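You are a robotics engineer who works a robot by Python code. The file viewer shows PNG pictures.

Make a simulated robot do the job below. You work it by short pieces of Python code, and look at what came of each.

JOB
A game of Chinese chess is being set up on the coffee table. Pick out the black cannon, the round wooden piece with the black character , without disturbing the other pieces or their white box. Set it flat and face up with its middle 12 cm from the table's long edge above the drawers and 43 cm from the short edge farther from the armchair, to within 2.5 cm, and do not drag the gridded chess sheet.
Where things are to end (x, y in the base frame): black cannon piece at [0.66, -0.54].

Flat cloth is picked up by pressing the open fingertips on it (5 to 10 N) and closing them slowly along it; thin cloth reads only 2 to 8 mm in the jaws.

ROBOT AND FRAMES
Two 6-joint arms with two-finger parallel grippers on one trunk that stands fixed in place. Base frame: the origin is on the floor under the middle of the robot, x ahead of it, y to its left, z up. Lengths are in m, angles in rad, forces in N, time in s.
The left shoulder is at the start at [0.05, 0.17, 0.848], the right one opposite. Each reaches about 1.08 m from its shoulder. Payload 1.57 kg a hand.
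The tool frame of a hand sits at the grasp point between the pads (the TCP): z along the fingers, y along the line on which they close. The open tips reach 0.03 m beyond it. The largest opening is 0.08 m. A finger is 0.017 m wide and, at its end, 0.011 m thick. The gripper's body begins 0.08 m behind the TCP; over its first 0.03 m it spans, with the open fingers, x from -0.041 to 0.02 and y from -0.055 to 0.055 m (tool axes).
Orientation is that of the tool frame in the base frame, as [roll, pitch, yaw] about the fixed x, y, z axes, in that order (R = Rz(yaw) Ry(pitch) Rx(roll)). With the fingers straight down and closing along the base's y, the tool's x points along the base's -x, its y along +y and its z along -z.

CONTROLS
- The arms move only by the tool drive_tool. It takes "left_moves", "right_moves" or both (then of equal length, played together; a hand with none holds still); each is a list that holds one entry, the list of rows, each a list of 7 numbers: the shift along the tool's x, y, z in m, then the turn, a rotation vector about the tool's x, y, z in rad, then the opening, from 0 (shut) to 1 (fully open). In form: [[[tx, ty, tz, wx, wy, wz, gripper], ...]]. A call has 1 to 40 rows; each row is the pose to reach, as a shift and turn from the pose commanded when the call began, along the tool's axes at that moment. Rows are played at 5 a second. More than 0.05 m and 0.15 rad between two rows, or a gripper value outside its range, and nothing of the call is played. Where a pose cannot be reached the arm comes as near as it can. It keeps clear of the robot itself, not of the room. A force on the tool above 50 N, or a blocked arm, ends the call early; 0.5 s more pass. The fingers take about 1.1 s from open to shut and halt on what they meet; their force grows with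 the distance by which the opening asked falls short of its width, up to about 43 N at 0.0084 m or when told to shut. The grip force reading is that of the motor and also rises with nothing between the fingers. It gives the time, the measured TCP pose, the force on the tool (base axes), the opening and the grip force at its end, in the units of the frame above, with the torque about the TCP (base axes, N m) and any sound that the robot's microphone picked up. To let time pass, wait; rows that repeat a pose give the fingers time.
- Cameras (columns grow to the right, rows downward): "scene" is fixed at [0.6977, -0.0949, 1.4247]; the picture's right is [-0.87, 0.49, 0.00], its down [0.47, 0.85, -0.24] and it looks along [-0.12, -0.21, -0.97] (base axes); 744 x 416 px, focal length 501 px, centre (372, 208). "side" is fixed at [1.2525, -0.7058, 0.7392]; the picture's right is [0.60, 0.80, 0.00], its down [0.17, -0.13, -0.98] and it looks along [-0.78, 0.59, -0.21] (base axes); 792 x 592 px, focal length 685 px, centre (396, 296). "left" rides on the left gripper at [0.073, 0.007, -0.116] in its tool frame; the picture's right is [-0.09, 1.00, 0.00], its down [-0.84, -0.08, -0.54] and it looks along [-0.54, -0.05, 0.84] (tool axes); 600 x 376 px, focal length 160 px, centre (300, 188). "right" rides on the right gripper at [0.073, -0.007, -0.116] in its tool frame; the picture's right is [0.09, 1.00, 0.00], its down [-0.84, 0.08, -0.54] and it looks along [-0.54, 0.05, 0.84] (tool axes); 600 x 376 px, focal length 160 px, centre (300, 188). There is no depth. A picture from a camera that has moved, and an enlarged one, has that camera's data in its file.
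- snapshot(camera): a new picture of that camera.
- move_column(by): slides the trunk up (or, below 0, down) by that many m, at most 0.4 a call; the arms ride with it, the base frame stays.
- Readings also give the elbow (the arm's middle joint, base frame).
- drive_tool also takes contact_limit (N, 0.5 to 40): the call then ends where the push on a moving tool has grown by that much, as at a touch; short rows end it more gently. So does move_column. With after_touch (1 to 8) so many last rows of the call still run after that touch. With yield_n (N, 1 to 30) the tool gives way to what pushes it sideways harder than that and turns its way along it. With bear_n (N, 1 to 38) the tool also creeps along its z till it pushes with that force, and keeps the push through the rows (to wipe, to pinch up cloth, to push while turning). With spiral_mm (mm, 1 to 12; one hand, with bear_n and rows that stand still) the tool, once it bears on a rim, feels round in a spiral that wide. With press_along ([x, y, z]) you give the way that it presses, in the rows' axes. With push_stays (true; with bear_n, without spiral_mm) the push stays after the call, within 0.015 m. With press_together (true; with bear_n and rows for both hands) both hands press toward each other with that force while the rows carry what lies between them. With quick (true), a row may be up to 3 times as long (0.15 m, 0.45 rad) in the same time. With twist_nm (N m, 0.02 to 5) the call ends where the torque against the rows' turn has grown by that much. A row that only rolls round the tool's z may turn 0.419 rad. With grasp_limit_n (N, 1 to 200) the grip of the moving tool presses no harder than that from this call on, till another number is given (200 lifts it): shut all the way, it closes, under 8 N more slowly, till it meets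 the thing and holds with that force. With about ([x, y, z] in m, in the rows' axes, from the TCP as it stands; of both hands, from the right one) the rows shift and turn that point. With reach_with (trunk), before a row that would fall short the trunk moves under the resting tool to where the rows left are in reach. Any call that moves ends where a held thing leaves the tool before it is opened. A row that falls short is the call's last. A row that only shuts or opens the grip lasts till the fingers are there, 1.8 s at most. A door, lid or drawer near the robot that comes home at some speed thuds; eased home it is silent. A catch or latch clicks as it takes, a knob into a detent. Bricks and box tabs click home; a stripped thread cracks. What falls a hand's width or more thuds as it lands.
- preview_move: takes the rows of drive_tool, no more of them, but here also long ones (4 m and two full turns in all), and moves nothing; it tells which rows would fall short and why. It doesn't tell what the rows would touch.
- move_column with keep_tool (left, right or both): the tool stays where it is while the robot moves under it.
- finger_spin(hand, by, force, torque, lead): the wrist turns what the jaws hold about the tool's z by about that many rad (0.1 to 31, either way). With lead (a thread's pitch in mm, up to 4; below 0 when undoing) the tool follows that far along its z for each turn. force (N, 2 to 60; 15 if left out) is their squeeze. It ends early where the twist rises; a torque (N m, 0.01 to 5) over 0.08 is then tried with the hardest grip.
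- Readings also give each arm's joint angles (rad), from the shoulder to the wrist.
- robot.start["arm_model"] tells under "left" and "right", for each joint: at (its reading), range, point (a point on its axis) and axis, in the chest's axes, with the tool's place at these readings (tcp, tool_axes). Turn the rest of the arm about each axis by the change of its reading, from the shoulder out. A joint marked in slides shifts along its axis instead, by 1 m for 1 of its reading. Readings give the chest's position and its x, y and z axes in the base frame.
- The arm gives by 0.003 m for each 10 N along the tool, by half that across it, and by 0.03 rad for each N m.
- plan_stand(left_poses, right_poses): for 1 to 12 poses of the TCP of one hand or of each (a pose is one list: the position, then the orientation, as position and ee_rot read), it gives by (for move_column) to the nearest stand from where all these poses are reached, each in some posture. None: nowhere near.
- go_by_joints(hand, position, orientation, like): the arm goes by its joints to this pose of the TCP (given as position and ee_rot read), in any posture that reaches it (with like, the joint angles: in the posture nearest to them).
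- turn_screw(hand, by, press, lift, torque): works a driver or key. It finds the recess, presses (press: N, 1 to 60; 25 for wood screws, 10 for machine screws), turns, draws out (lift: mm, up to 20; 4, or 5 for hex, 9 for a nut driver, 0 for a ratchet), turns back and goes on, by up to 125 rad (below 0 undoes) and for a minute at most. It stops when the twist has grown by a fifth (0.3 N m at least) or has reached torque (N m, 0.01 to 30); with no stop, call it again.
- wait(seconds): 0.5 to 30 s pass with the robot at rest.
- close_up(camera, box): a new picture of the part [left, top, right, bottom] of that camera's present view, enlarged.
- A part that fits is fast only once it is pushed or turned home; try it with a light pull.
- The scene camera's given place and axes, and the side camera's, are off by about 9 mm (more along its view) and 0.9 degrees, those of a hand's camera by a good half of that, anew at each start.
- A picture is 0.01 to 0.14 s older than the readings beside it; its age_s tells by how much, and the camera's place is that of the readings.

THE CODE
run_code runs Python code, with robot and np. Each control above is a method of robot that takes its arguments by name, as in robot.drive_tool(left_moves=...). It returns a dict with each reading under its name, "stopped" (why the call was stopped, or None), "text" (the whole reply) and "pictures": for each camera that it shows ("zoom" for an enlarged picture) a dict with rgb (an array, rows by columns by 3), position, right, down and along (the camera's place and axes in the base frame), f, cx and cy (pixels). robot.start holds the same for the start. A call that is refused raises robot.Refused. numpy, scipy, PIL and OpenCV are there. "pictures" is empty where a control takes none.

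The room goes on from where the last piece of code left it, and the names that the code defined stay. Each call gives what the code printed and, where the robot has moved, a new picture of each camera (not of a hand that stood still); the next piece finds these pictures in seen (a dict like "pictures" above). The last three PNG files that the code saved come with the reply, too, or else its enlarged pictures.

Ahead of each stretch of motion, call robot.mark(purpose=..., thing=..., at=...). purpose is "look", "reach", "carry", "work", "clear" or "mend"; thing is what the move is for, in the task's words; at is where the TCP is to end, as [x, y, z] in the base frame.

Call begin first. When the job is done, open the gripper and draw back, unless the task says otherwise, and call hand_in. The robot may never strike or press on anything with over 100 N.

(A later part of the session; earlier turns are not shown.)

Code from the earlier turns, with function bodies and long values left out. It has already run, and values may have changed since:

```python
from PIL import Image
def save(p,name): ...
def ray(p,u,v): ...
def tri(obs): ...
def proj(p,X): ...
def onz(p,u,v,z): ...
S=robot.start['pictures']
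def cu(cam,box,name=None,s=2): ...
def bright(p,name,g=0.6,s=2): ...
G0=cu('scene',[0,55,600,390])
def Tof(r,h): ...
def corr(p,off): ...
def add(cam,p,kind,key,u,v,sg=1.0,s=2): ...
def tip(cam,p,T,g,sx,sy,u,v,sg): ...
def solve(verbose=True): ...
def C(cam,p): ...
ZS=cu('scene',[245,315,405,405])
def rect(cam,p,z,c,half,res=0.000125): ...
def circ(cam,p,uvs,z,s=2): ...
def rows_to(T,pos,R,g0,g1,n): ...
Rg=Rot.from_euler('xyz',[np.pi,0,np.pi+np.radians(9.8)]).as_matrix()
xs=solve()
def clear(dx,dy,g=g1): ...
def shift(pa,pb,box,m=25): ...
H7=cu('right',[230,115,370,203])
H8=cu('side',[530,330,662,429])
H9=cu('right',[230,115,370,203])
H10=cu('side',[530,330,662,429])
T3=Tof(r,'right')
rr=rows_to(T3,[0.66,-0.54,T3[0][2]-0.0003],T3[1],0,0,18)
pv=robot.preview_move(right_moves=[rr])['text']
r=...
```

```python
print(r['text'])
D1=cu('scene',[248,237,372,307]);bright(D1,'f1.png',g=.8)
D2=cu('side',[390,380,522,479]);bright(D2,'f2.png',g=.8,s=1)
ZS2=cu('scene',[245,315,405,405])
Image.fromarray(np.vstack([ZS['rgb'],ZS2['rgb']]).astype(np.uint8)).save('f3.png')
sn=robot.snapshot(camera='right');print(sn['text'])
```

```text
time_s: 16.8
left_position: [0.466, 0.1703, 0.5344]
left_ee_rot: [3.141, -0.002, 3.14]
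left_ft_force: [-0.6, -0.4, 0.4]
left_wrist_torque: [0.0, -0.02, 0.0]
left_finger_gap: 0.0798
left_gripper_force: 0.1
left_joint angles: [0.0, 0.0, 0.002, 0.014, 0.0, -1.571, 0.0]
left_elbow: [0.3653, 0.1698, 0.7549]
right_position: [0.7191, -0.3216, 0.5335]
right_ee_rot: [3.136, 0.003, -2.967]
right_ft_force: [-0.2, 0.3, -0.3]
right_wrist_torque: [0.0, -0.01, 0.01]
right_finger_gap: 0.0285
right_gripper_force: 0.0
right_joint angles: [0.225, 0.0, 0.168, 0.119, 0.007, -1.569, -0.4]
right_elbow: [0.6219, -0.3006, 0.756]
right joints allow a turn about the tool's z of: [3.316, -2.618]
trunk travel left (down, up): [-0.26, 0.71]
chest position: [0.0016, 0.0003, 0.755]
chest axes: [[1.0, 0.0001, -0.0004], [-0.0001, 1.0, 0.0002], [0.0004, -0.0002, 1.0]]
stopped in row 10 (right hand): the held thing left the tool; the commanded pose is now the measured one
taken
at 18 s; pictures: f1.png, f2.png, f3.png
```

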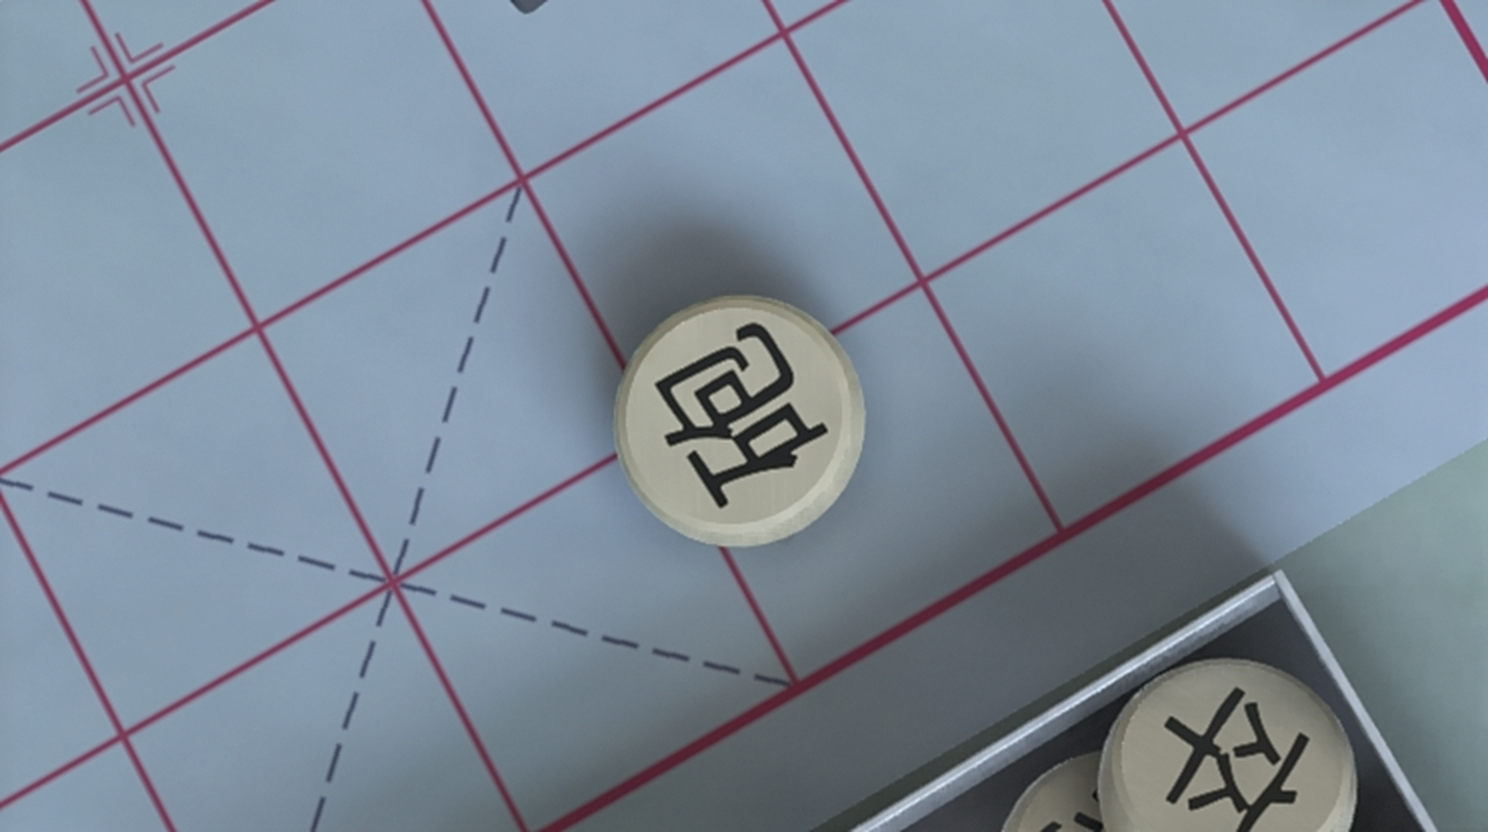

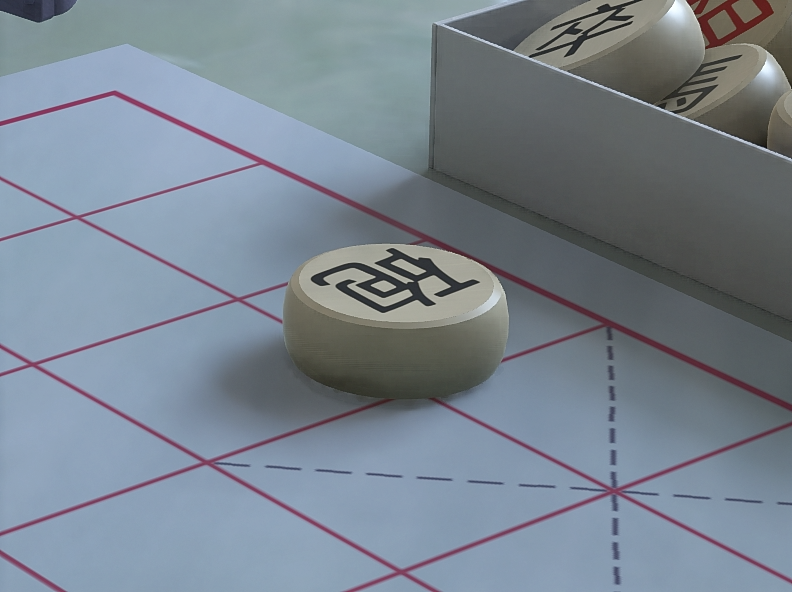

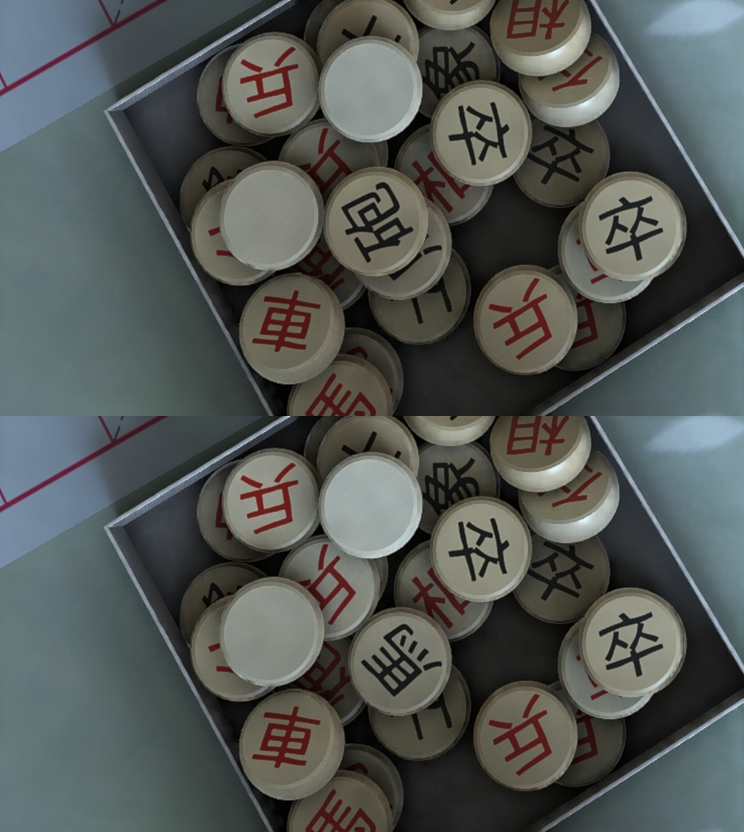

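```python
q,e=circ('scene',D1,[(740,294),(613,420),(740,547),(866,420),(651,331),(829,331),(829,510),(651,510)],0.4385);print(q,e)
print(tri([(C('scene',D1),736/2,416/2),(C('side',D2),397,283)]))
print('grid(4,8)',onz(C('scene',D1),394/2,582/2,xs[26]),onz(C('scene',G0),695.5/2,574.5/2,xs[26]))
T4=Tof(r,'right')
rr=rows_to(T4,[q[0],q[1],T4[0][2]],Rg,0.75,0.75,6)
pv=robot.preview_move(right_moves=[rr])['text'];print(pv)
if pv.startswith('every'):
    robot.mark(purpose="mend",thing="black cannon",at=[float(q[0]),float(q[1]),0.4625])
    r=robot.drive_tool(right_moves=[rr],grasp_limit_n=25);print(r['stopped'],r['right_position'],r['right_ee_rot'],r['right_finger_gap'])
    r=robot.move_column(by=-0.056);print(r['text'])
    T5=Tof(r,'right');g5=r['right_finger_gap']
    H11=cu('right',[230,115,370,203]);bright(H11,'f1.png',s=2)
    H12=cu('side',[390,380,522,479]);bright(H12,'f2.png',s=2)
    for sx in (1,-1):
        for sy in (-1,1): print(sx,sy,2*proj(C('side',H12),T5[0]+T5[1]@np.array([sx*xs[30],sy*(g5/2+xs[32]),xs[31]]))-.5)
```

```text
[ 0.7412 -0.2456  0.0206] 0.0003511326253616276
(array([ 0.7411, -0.2454,  0.4457]), [0.0001, 0.0001])
grid(4,8) [ 0.8031 -0.2511  0.4314] [ 0.8037 -0.2504  0.4314]
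every row is in reach
None [0.742, -0.2439, 0.5346] [3.14, 0.002, -2.967] 0.0598
time_s: 21.3
left_position: [0.4664, 0.1702, 0.4772]
left_ee_rot: [3.141, -0.002, 3.14]
left_ft_force: [0.5, -0.3, 0.3]
left_wrist_torque: [0.03, 0.04, 0.0]
left_finger_gap: 0.0798
left_gripper_force: 0.0
left_joint angles: [0.002, 0.0, 0.002, 0.014, 0.0, -1.571, -0.002]
left_elbow: [0.3675, 0.1716, 0.6995]
right_position: [0.7422, -0.2449, 0.4779]
right_ee_rot: [3.14, 0.002, -2.967]
right_ft_force: [-0.6, -0.8, 0.0]
right_wrist_torque: [0.01, 0.02, 0.0]
right_finger_gap: 0.0598
right_gripper_force: 0.1
right_joint angles: [0.108, 0.0, 0.171, 0.124, 0.003, -1.567, -0.283]
right_elbow: [0.6406, -0.2356, 0.6993]
trunk travel left (down, up): [-0.204, 0.766]
chest position: [0.0003, 0.0007, 0.6995]
chest axes: [[1.0, 0.0, -0.0004], [0.0, 1.0, 0.0001], [0.0004, -0.0001, 1.0]]
1 -1 [514.1992 621.2081]
1 1 [944.8075 423.492 ]
-1 -1 [657.9406 675.0966]
-1 1 [1086.5182  471.3684]
at 21 s; pictures: scene, right, left, side, f1.png, f2.png
```

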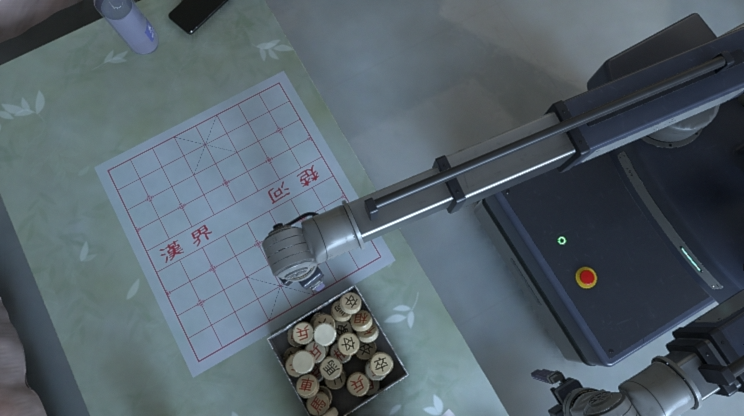

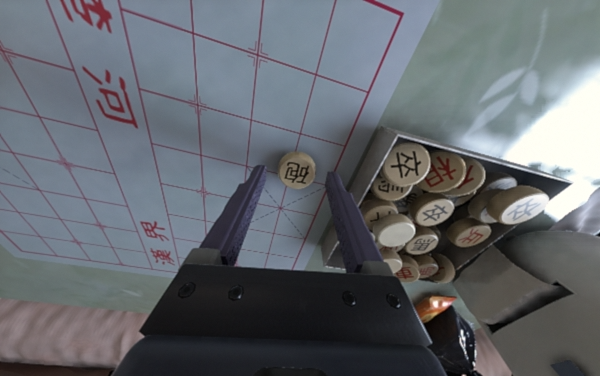

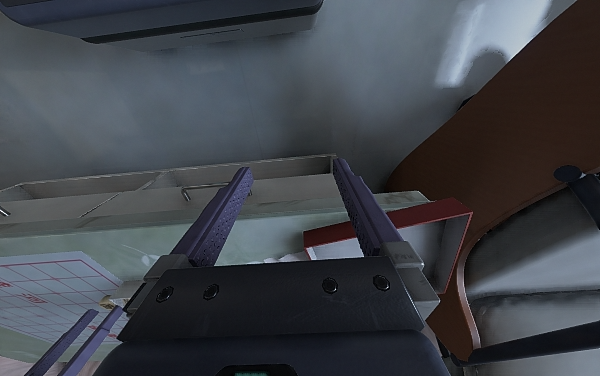

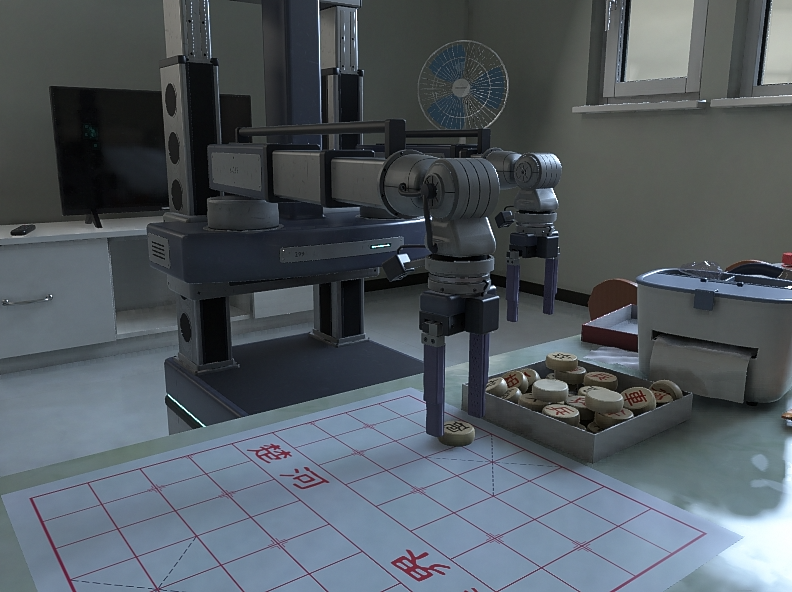

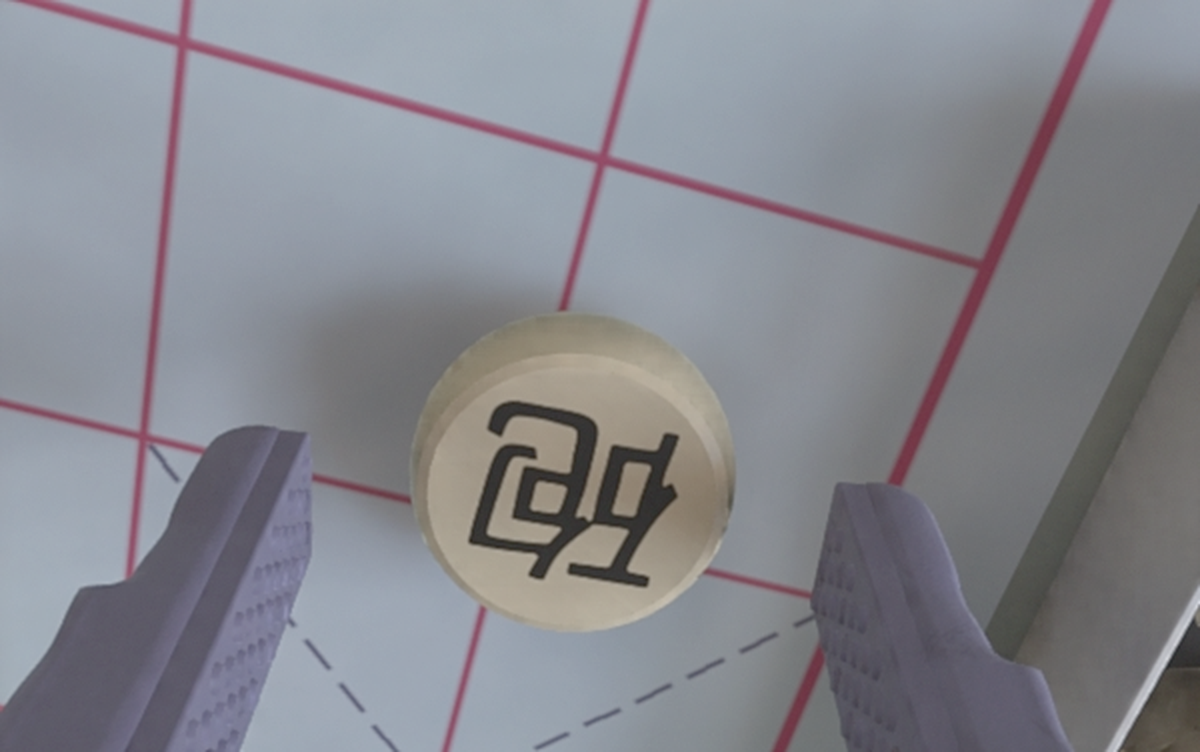

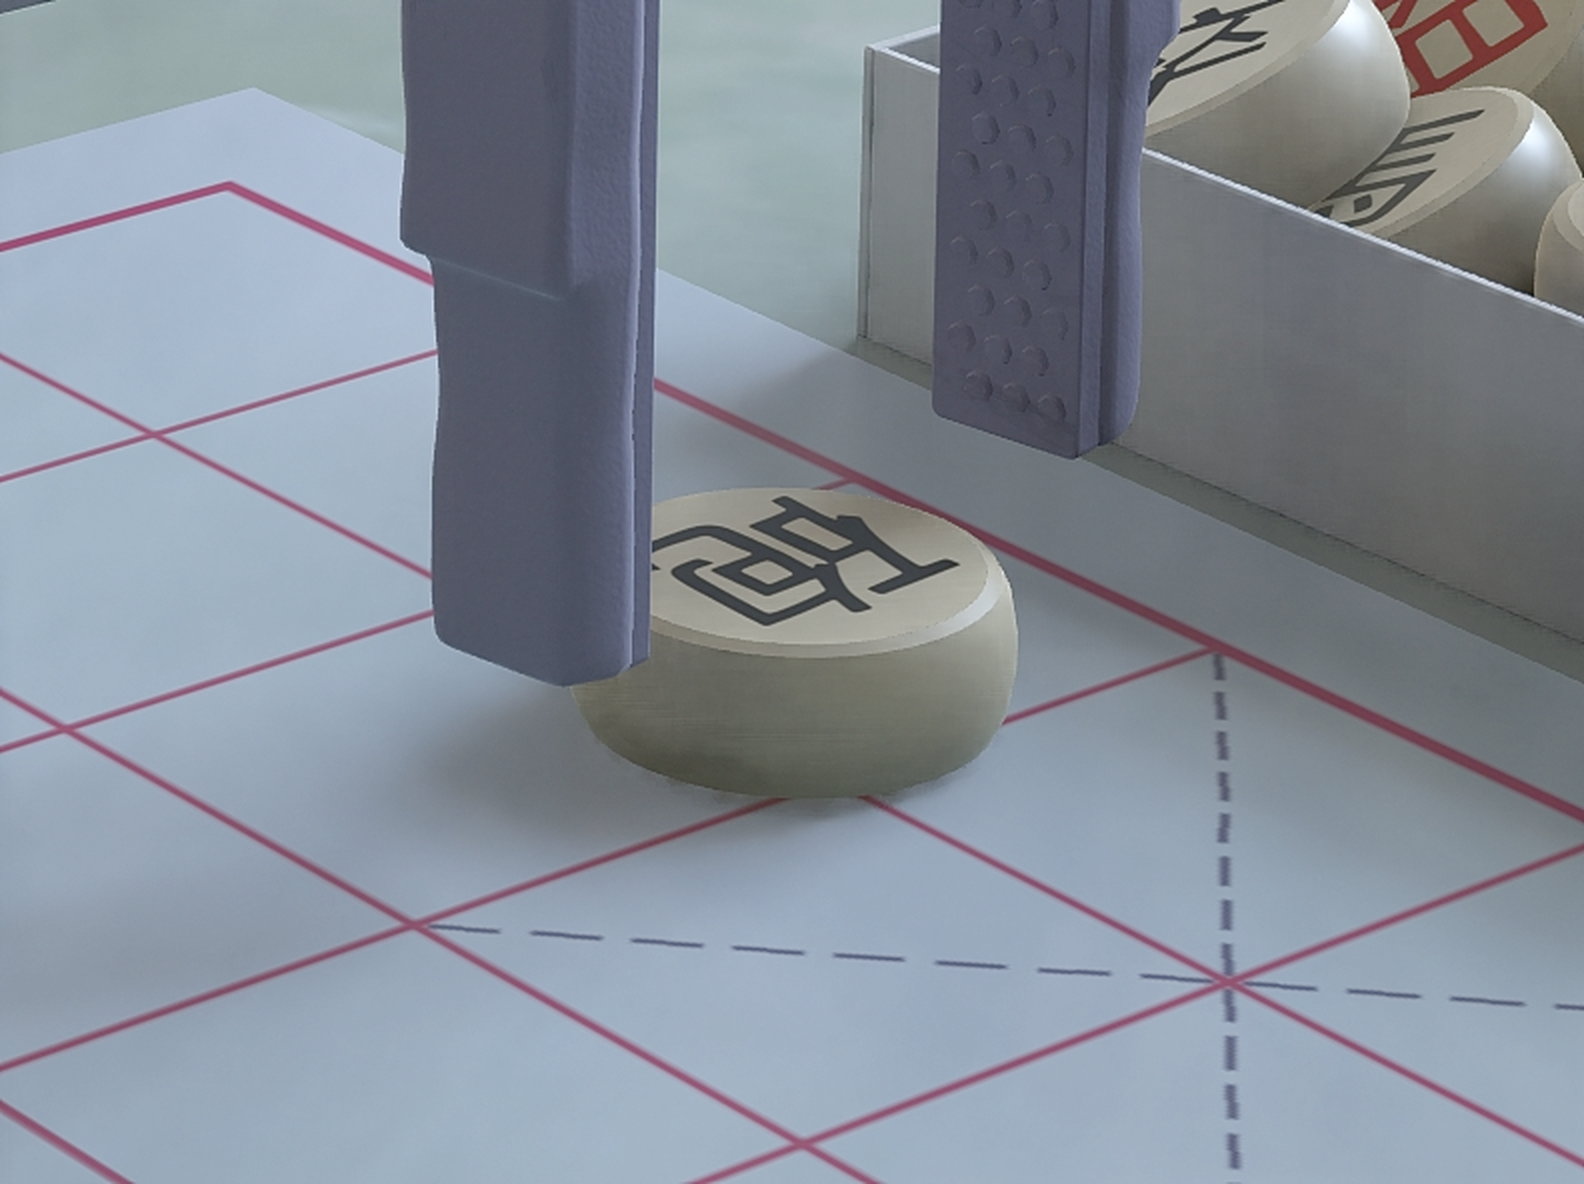

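```python
robot.mark(purpose="mend",thing="black cannon",at=[0.7415,-0.245,0.462])
r=robot.move_column(by=-0.0165,contact_limit=3);print(r['stopped'],r['right_position'],r['right_ft_force'],r['chest position'])
if not r['stopped']:
    zch=r['chest position'][2]
    r=robot.drive_tool(right_moves=[[[0,0,0,0,0,0,0]]],grasp_limit_n=25);print(r['stopped'],r['right_finger_gap'],r['right_gripper_force'],r['right_ft_force'])
    if 0.036<r['right_finger_gap']<0.042:
        robot.mark(purpose="carry",thing="black cannon",at=[0.7415,-0.245,0.48])
        r=robot.move_column(by=0.018);print(r['text'])
H13=cu('right',[230,115,370,203]);bright(H13,'f1.png',s=1)
H14=cu('side',[390,380,522,479]);bright(H14,'f2.png',s=2)
```

```text
None [0.7422, -0.2443, 0.4638] [0.3, -0.6, 0.1] [-0.0003, -0.0008, 0.6833]
None 0.039 24.7 [0.1, 0.5, 0.0]
time_s: 25.4
left_position: [0.4658, 0.1699, 0.4804]
left_ee_rot: [3.141, -0.002, 3.14]
left_ft_force: [0.4, 0.0, -0.3]
left_wrist_torque: [0.0, 0.01, -0.04]
left_finger_gap: 0.0798
left_gripper_force: 0.0
left_joint angles: [0.0, 0.0, 0.002, 0.014, 0.0, -1.571, 0.0]
left_elbow: [0.3654, 0.1683, 0.7007]
right_position: [0.742, -0.245, 0.4799]
right_ee_rot: [3.138, 0.0, -2.967]
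right_ft_force: [0.1, 0.4, 0.2]
right_wrist_torque: [0.01, 0.02, -0.01]
right_finger_gap: 0.039
right_gripper_force: 24.5
right_joint angles: [0.108, 0.0, 0.171, 0.124, 0.003, -1.569, -0.283]
right_elbow: [0.6395, -0.2338, 0.6987]
trunk travel left (down, up): [-0.206, 0.764]
chest position: [0.0005, -0.0009, 0.699]
chest axes: [[1.0, 0.0, -0.0005], [0.0, 1.0, 0.0001], [0.0005, -0.0001, 1.0]]
at 25 s; pictures: scene, right, side, f1.png, f2.png
```

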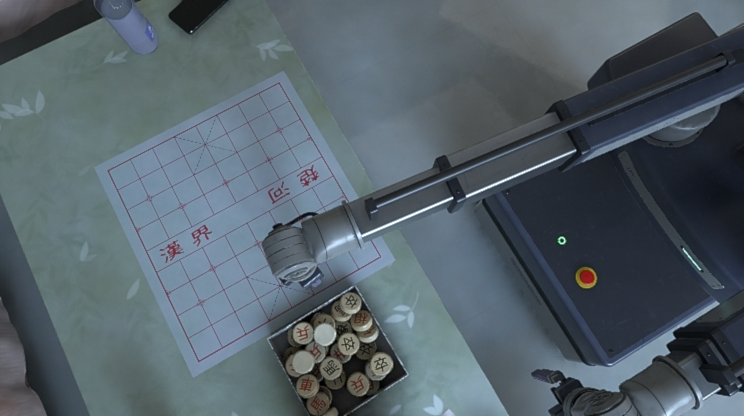

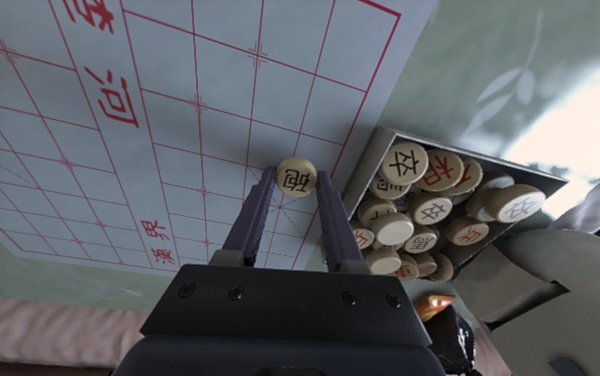

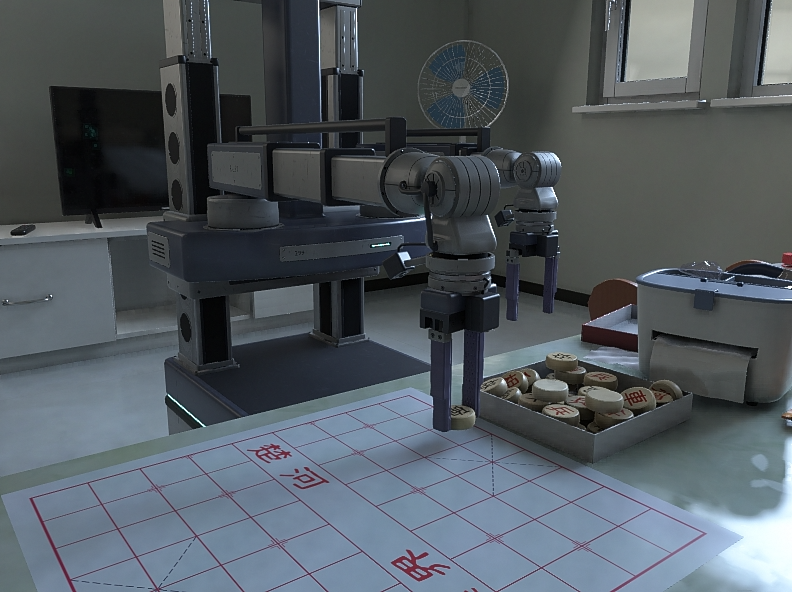

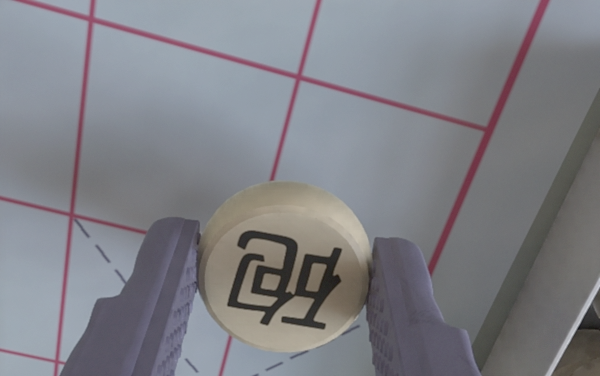

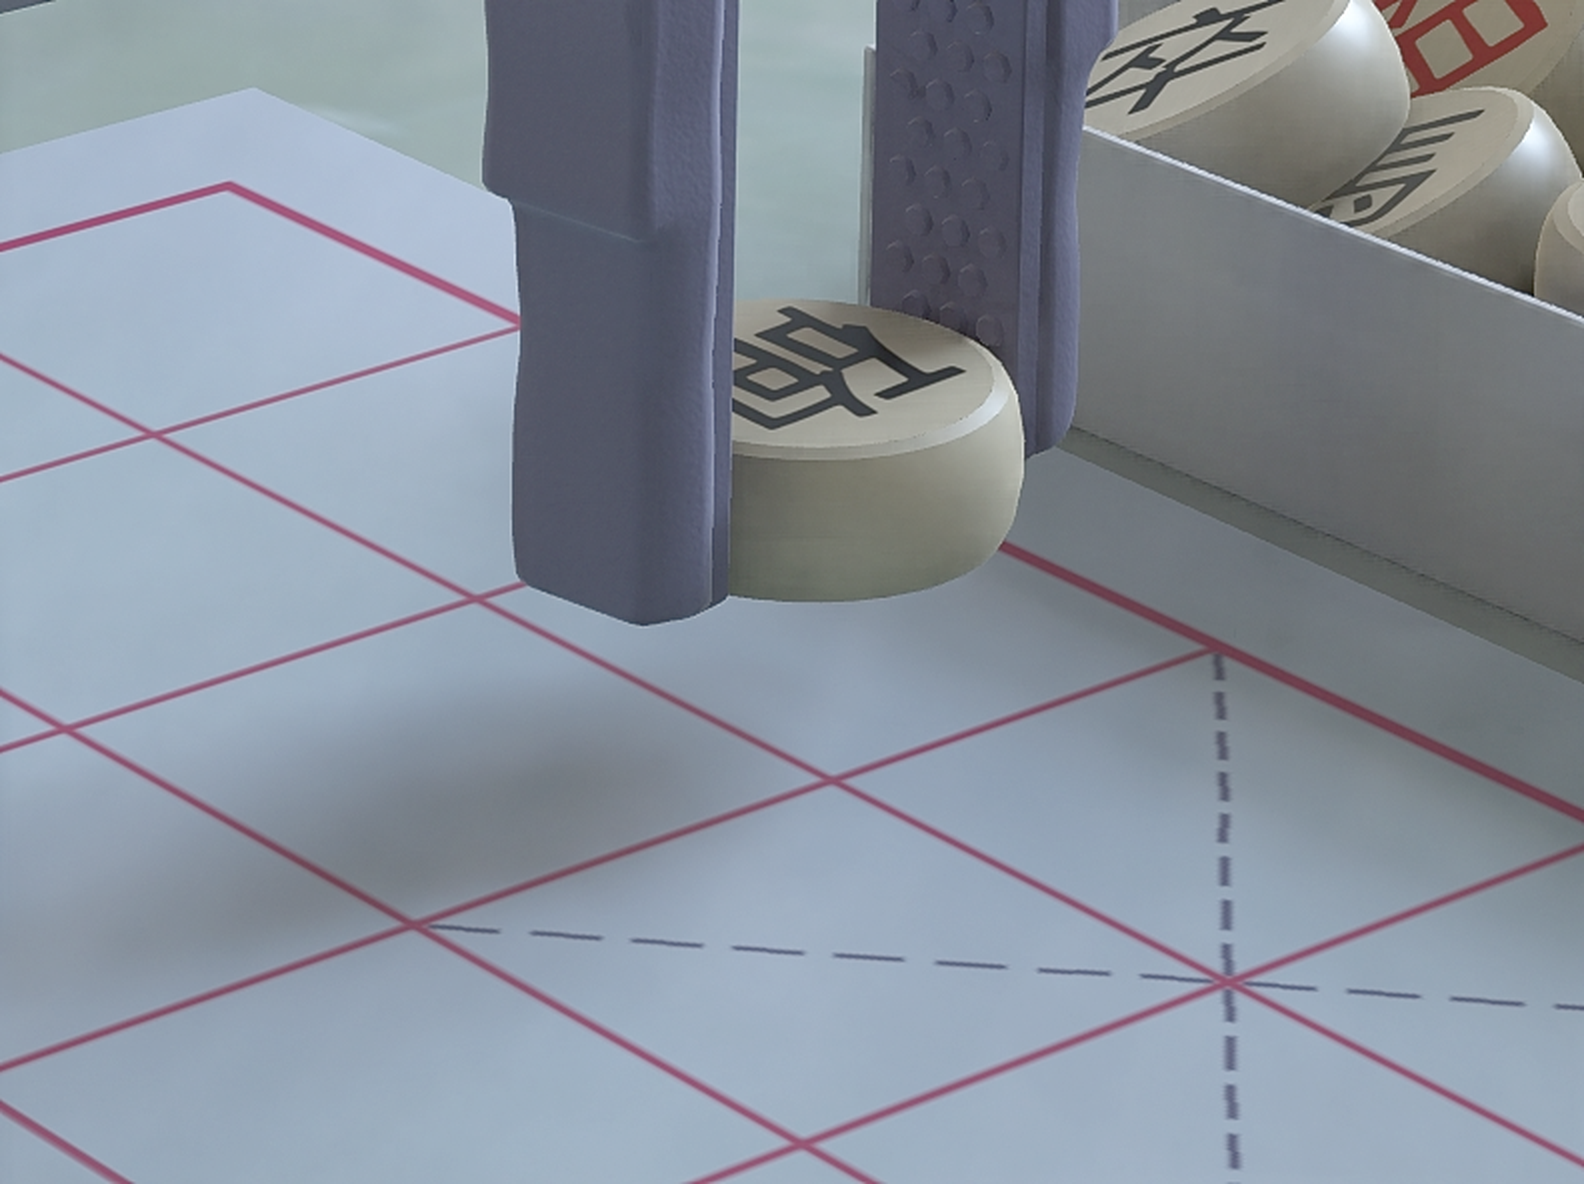

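```python
T6=Tof(r,'right')
rr=rows_to((T6[0],Rg),[0.66,-0.54,T6[0][2]],Rg,0,0,18)
pv=robot.preview_move(right_moves=[rr])['text'];print(pv)
if pv.startswith('every'):
    robot.mark(purpose="carry",thing="black cannon",at=[0.66,-0.54,0.462])
    r=robot.drive_tool(right_moves=[rr]);print(r['stopped'],r['right_position'],r['right_ee_rot'],r['right_finger_gap'])
    if not r['stopped'] and r['right_finger_gap']>0.035:
        r=robot.move_column(by=-0.0183,contact_limit=3);print(r['text'])
H15=cu('right',[230,115,370,203]);bright(H15,'f1.png',s=1)
H16=cu('side',[90,420,222,519]);bright(H16,'f2.png',s=2)
```

```text
every row is in reach
None [0.6597, -0.5399, 0.4799] [-3.14, -0.002, -2.967] 0.039
time_s: 31.5
left_position: [0.4668, 0.1705, 0.4623]
left_ee_rot: [3.139, -0.001, 3.14]
left_ft_force: [0.8, -0.5, -0.6]
left_wrist_torque: [0.02, -0.02, 0.03]
left_finger_gap: 0.0798
left_gripper_force: 0.1
left_joint angles: [0.0, 0.0, 0.002, 0.014, 0.0, -1.571, 0.0]
left_elbow: [0.367, 0.1701, 0.681]
right_position: [0.6604, -0.5392, 0.4611]
right_ee_rot: [-3.14, -0.002, -2.967]
right_ft_force: [0.1, 0.3, 0.7]
right_wrist_torque: [-0.01, -0.01, 0.0]
right_finger_gap: 0.039
right_gripper_force: 24.5
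right_joint angles: [0.545, 0.0, 0.178, 0.136, -0.003, -1.571, -0.717]
right_elbow: [0.5759, -0.4872, 0.6811]
trunk travel left (down, up): [-0.187, 0.783]
chest position: [0.0002, 0.0001, 0.6819]
chest axes: [[1.0, 0.0, -0.0003], [0.0, 1.0, 0.0005], [0.0003, -0.0005, 1.0]]
stopped: the force on the tool changed by as much as was asked; the commanded pose is now the measured one
at 31 s; pictures: scene, right, left, side, f1.png, f2.png
```

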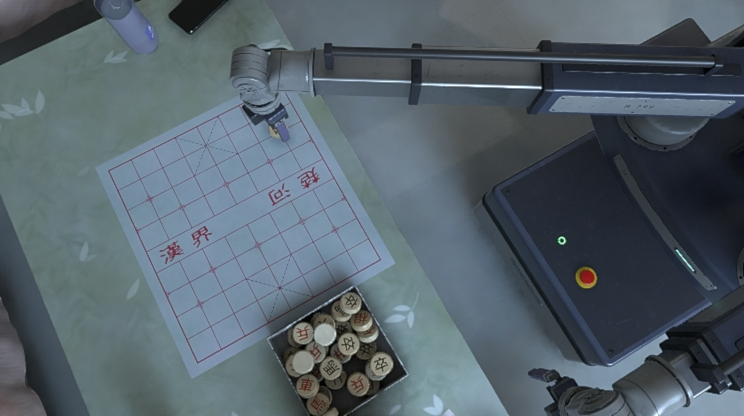

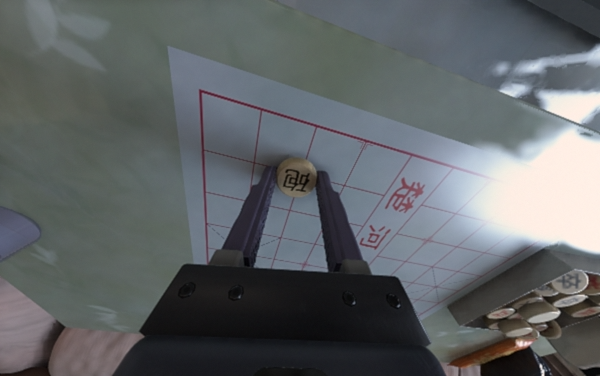

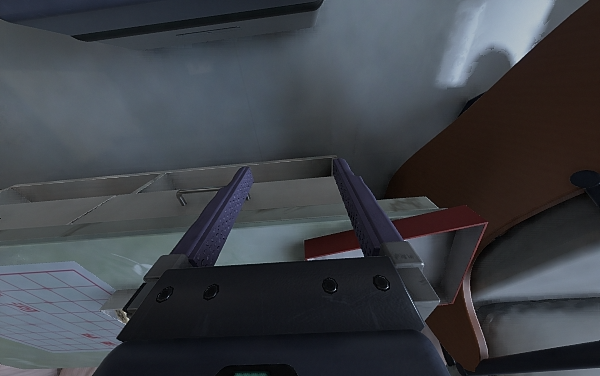

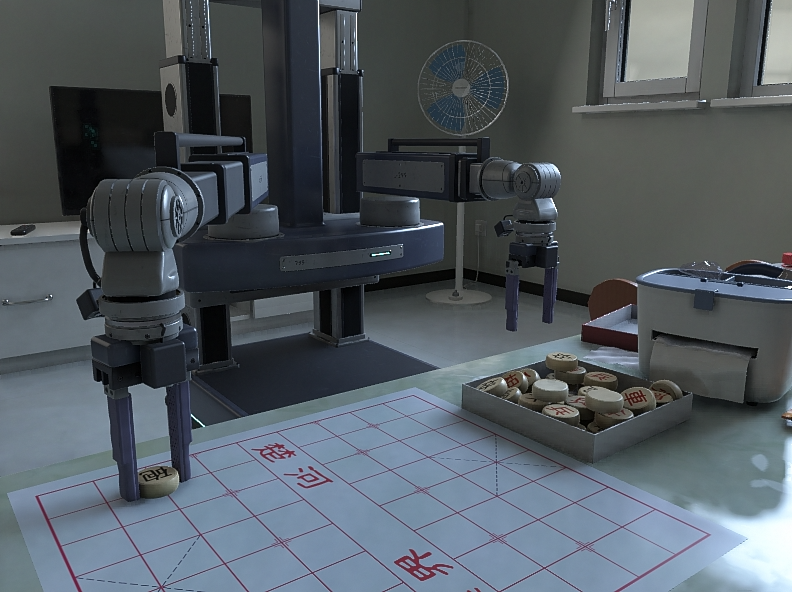

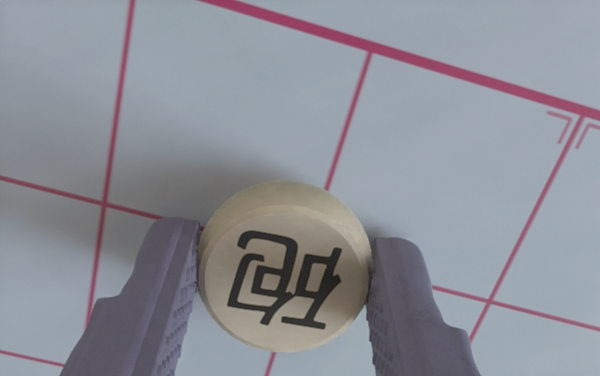

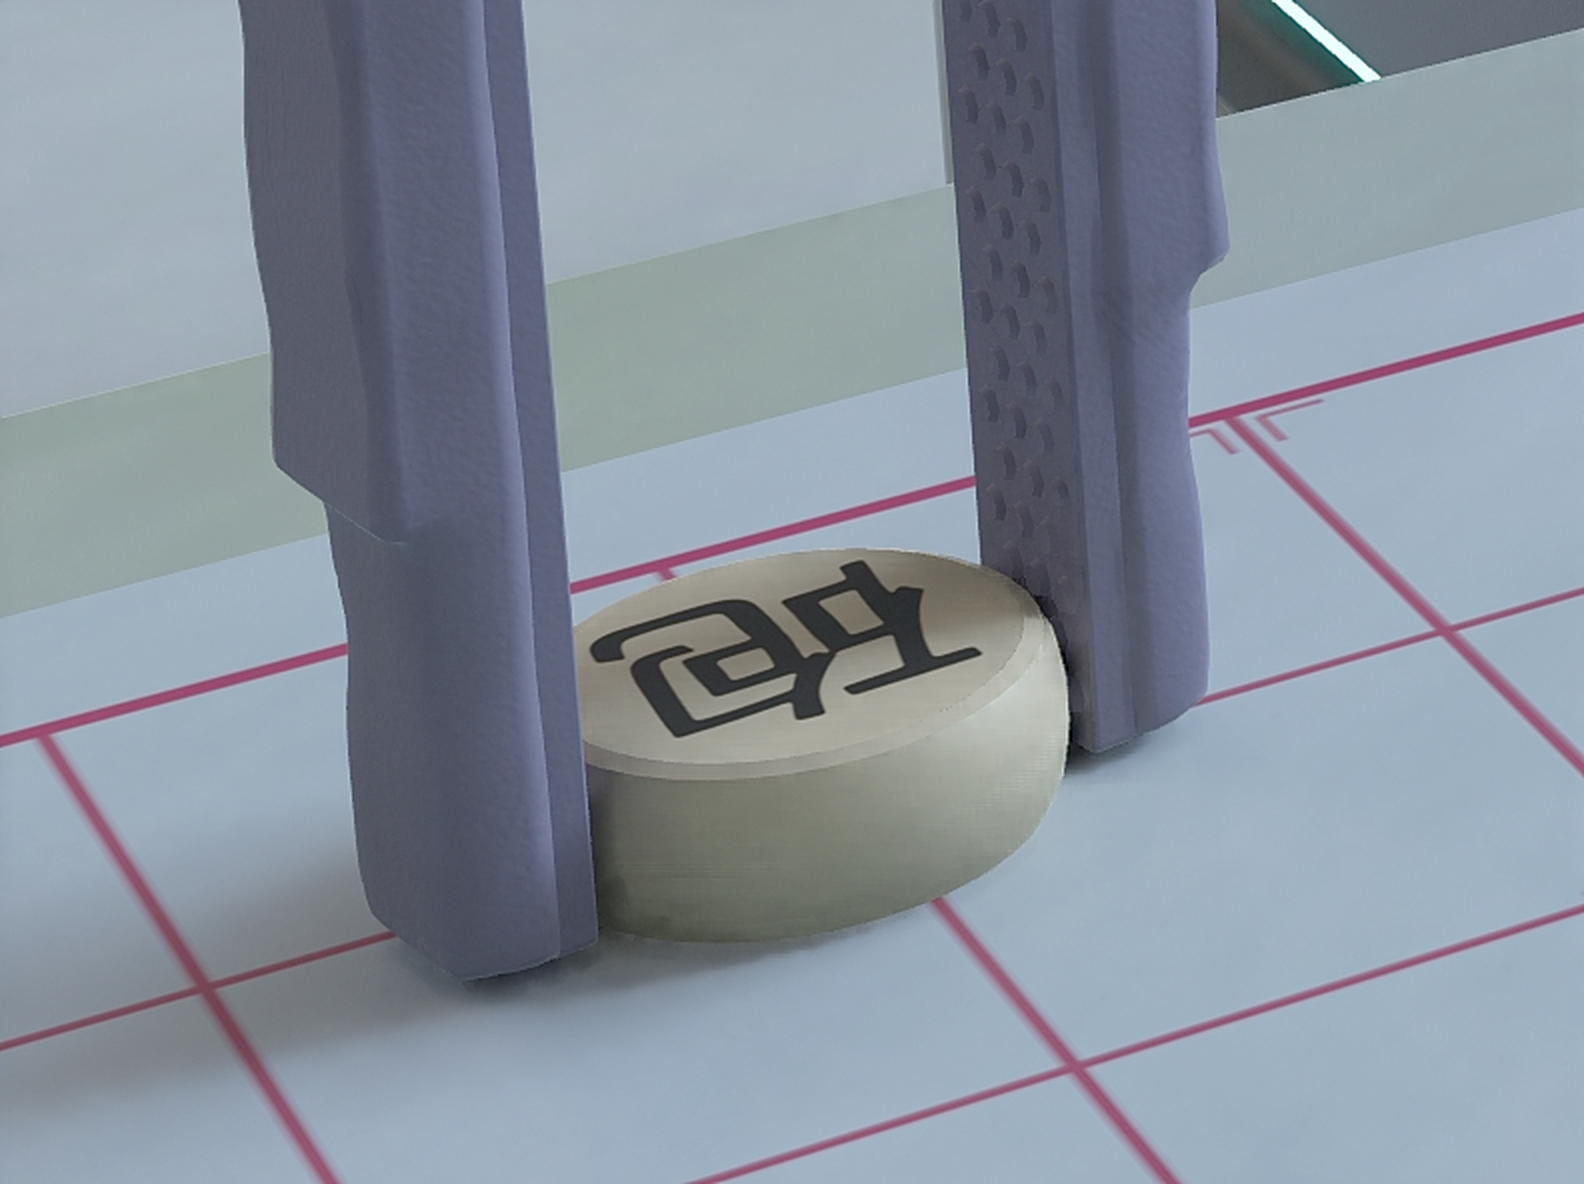

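```python
robot.mark(purpose="clear",thing="black cannon",at=[0.66,-0.54,0.60])
r=robot.drive_tool(right_moves=[[[0,0,0,0,0,0,0.66]]]);print(r['stopped'],r['right_finger_gap'],r['right_ft_force'])
if r['right_finger_gap']>0.046:
    r=robot.move_column(by=0.14);print(r['text'])
G1=cu('scene',[0,55,600,390]);bright(G1,'f1.png',g=.8)
H17=cu('side',[90,420,222,519]);bright(H17,'f2.png',s=1)
H18=cu('right',[230,95,370,183]);bright(H18,'f3.png',s=1)
for nm,(u,v) in {'(0,9)':(944,500),'(8,9)':(494,761),'(8,0)':(268,287),'(4,1)':(510,223),'(4,8)':(695,574)}.items():
    u//=2;v//=2
    d,qq=shift(G0,G1,(u-14,v-14,u+14,v+14),m=10)
    print(nm,onz(C('scene',G0),u+d[0],v+d[1],.431)-onz(C('scene',G0),u,v,.431),round(qq,2))
```

```text
None 0.0531 [-0.2, -0.6, -0.6]
time_s: 34.3
left_position: [0.4688, 0.1695, 0.6012]
left_ee_rot: [3.139, -0.002, 3.14]
left_ft_force: [-0.7, -0.4, -0.4]
left_wrist_torque: [0.03, 0.01, -0.01]
left_finger_gap: 0.0798
left_gripper_force: 0.1
left_joint angles: [-0.002, 0.0, 0.003, 0.014, 0.0, -1.571, 0.002]
left_elbow: [0.3678, 0.1682, 0.8224]
right_position: [0.6596, -0.5409, 0.6016]
right_ee_rot: [-3.14, -0.002, -2.967]
right_ft_force: [-0.1, -0.3, 0.6]
right_wrist_torque: [0.0, -0.01, 0.0]
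right_finger_gap: 0.0531
right_gripper_force: 0.2
right_joint angles: [0.545, 0.0, 0.178, 0.136, -0.003, -1.573, -0.717]
right_elbow: [0.5737, -0.4885, 0.822]
trunk travel left (down, up): [-0.327, 0.643]
chest position: [-0.0002, -0.0006, 0.8225]
chest axes: [[1.0, 0.0, -0.0004], [0.0, 1.0, 0.0005], [0.0004, -0.0005, 1.0]]
(0,9) [0.0026 0.0045 0.    ] 0.96
(8,9) [0.003  0.0012 0.    ] 0.98
(8,0) [-0.0009  0.001  -0.    ] 0.98
(4,1) [-0.0005  0.0028  0.    ] 0.94
(4,8) [0.0024 0.0031 0.    ] 0.93
at 34 s; pictures: scene, right, left, side, f1.png, f2.png, f3.png
```

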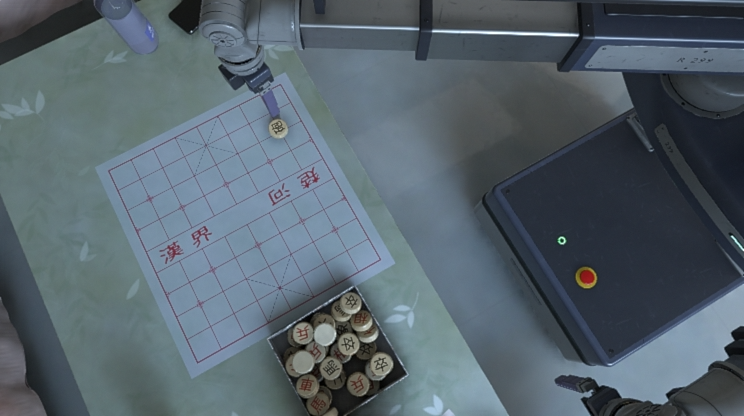

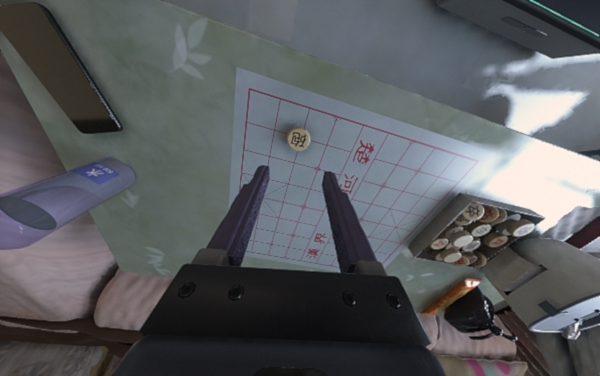

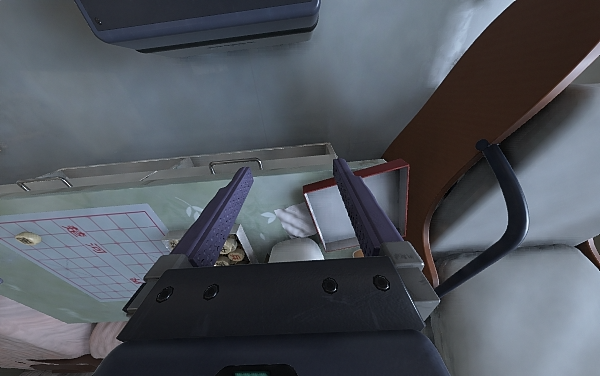

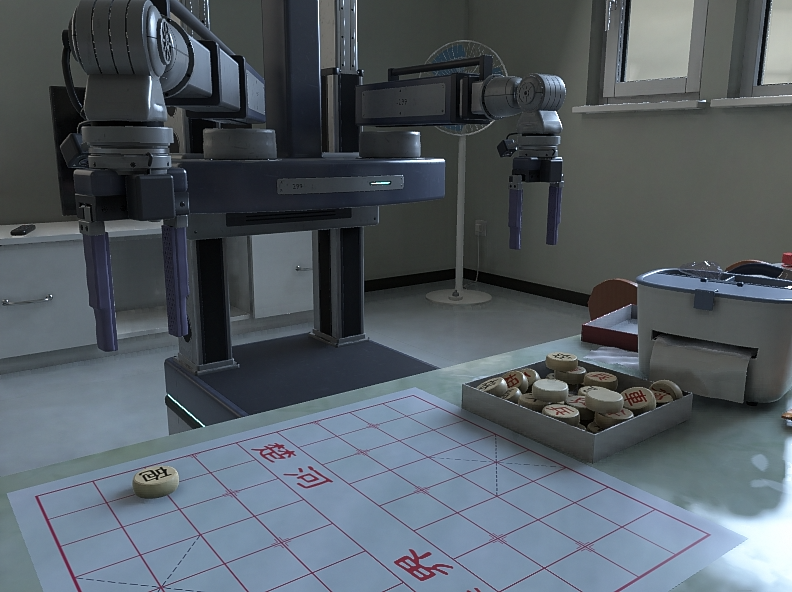

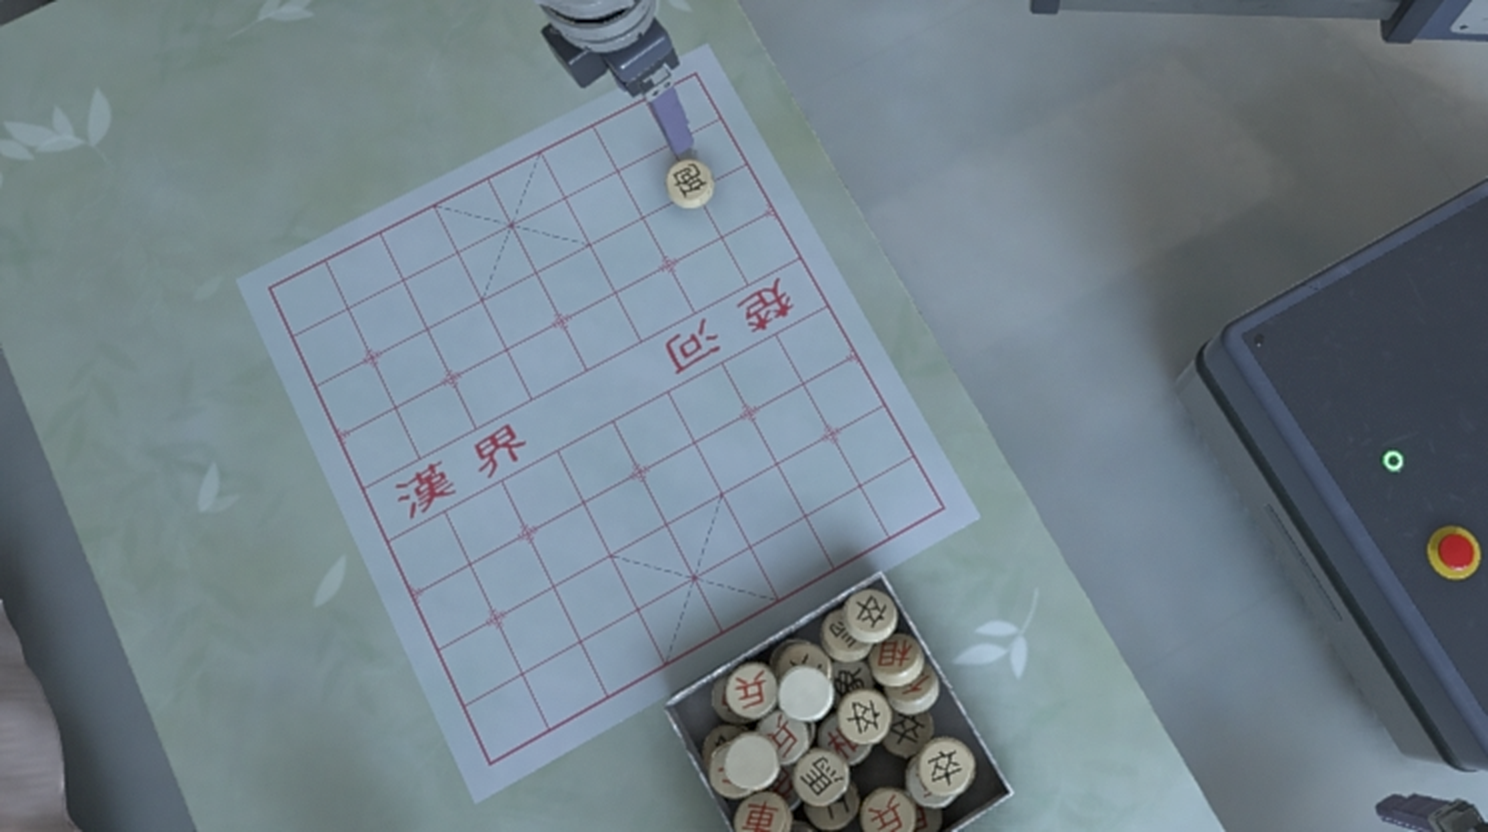

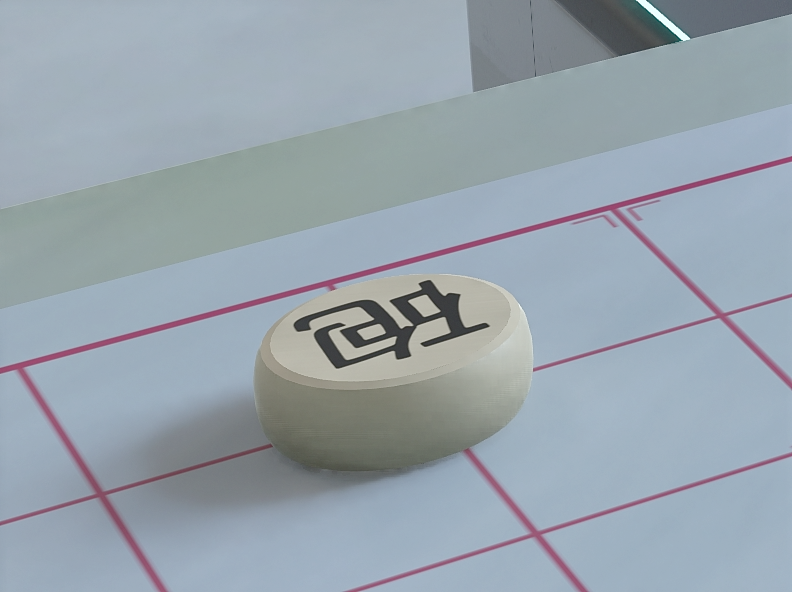

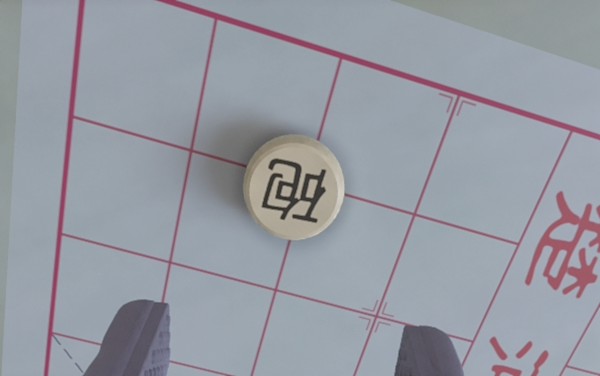

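```python
X,e=tri([(C('scene',G1),689.5/2,181/2),(C('side',H17),391,327),(C('right',H18),294,192)]);print(X,e)
print('from long edge',X[0]-0.545,'from short edge',X[1]+0.972)
ZS3=cu('scene',[245,315,405,405])
for nm,b in {'A':(225,170,320,262),'B':(325,45,418,135),'che':(245,280,340,378),'zu':(435,85,528,180),'box':(90,90,135,135)}.items(): print(nm,shift(ZS,ZS3,b,m=10))
Image.fromarray(np.vstack([ZS['rgb'],ZS3['rgb']]).astype(np.uint8)).save('f3.png')
```

```text
[ 0.6588 -0.5409  0.4454] [0.0005, 0.0003, 0.0004]
from long edge 0.11378070664186046 from short edge 0.4310665701133217
A (array([0.25, 0.  ]), 0.968535840511322)
B (array([0., 0.]), 0.9912418127059937)
che (array([0., 0.]), 0.9908257126808167)
zu (array([0., 0.]), 0.997360348701477)
box (array([0., 0.]), 0.9862985610961914)
at 34 s; pictures: f3.png
```

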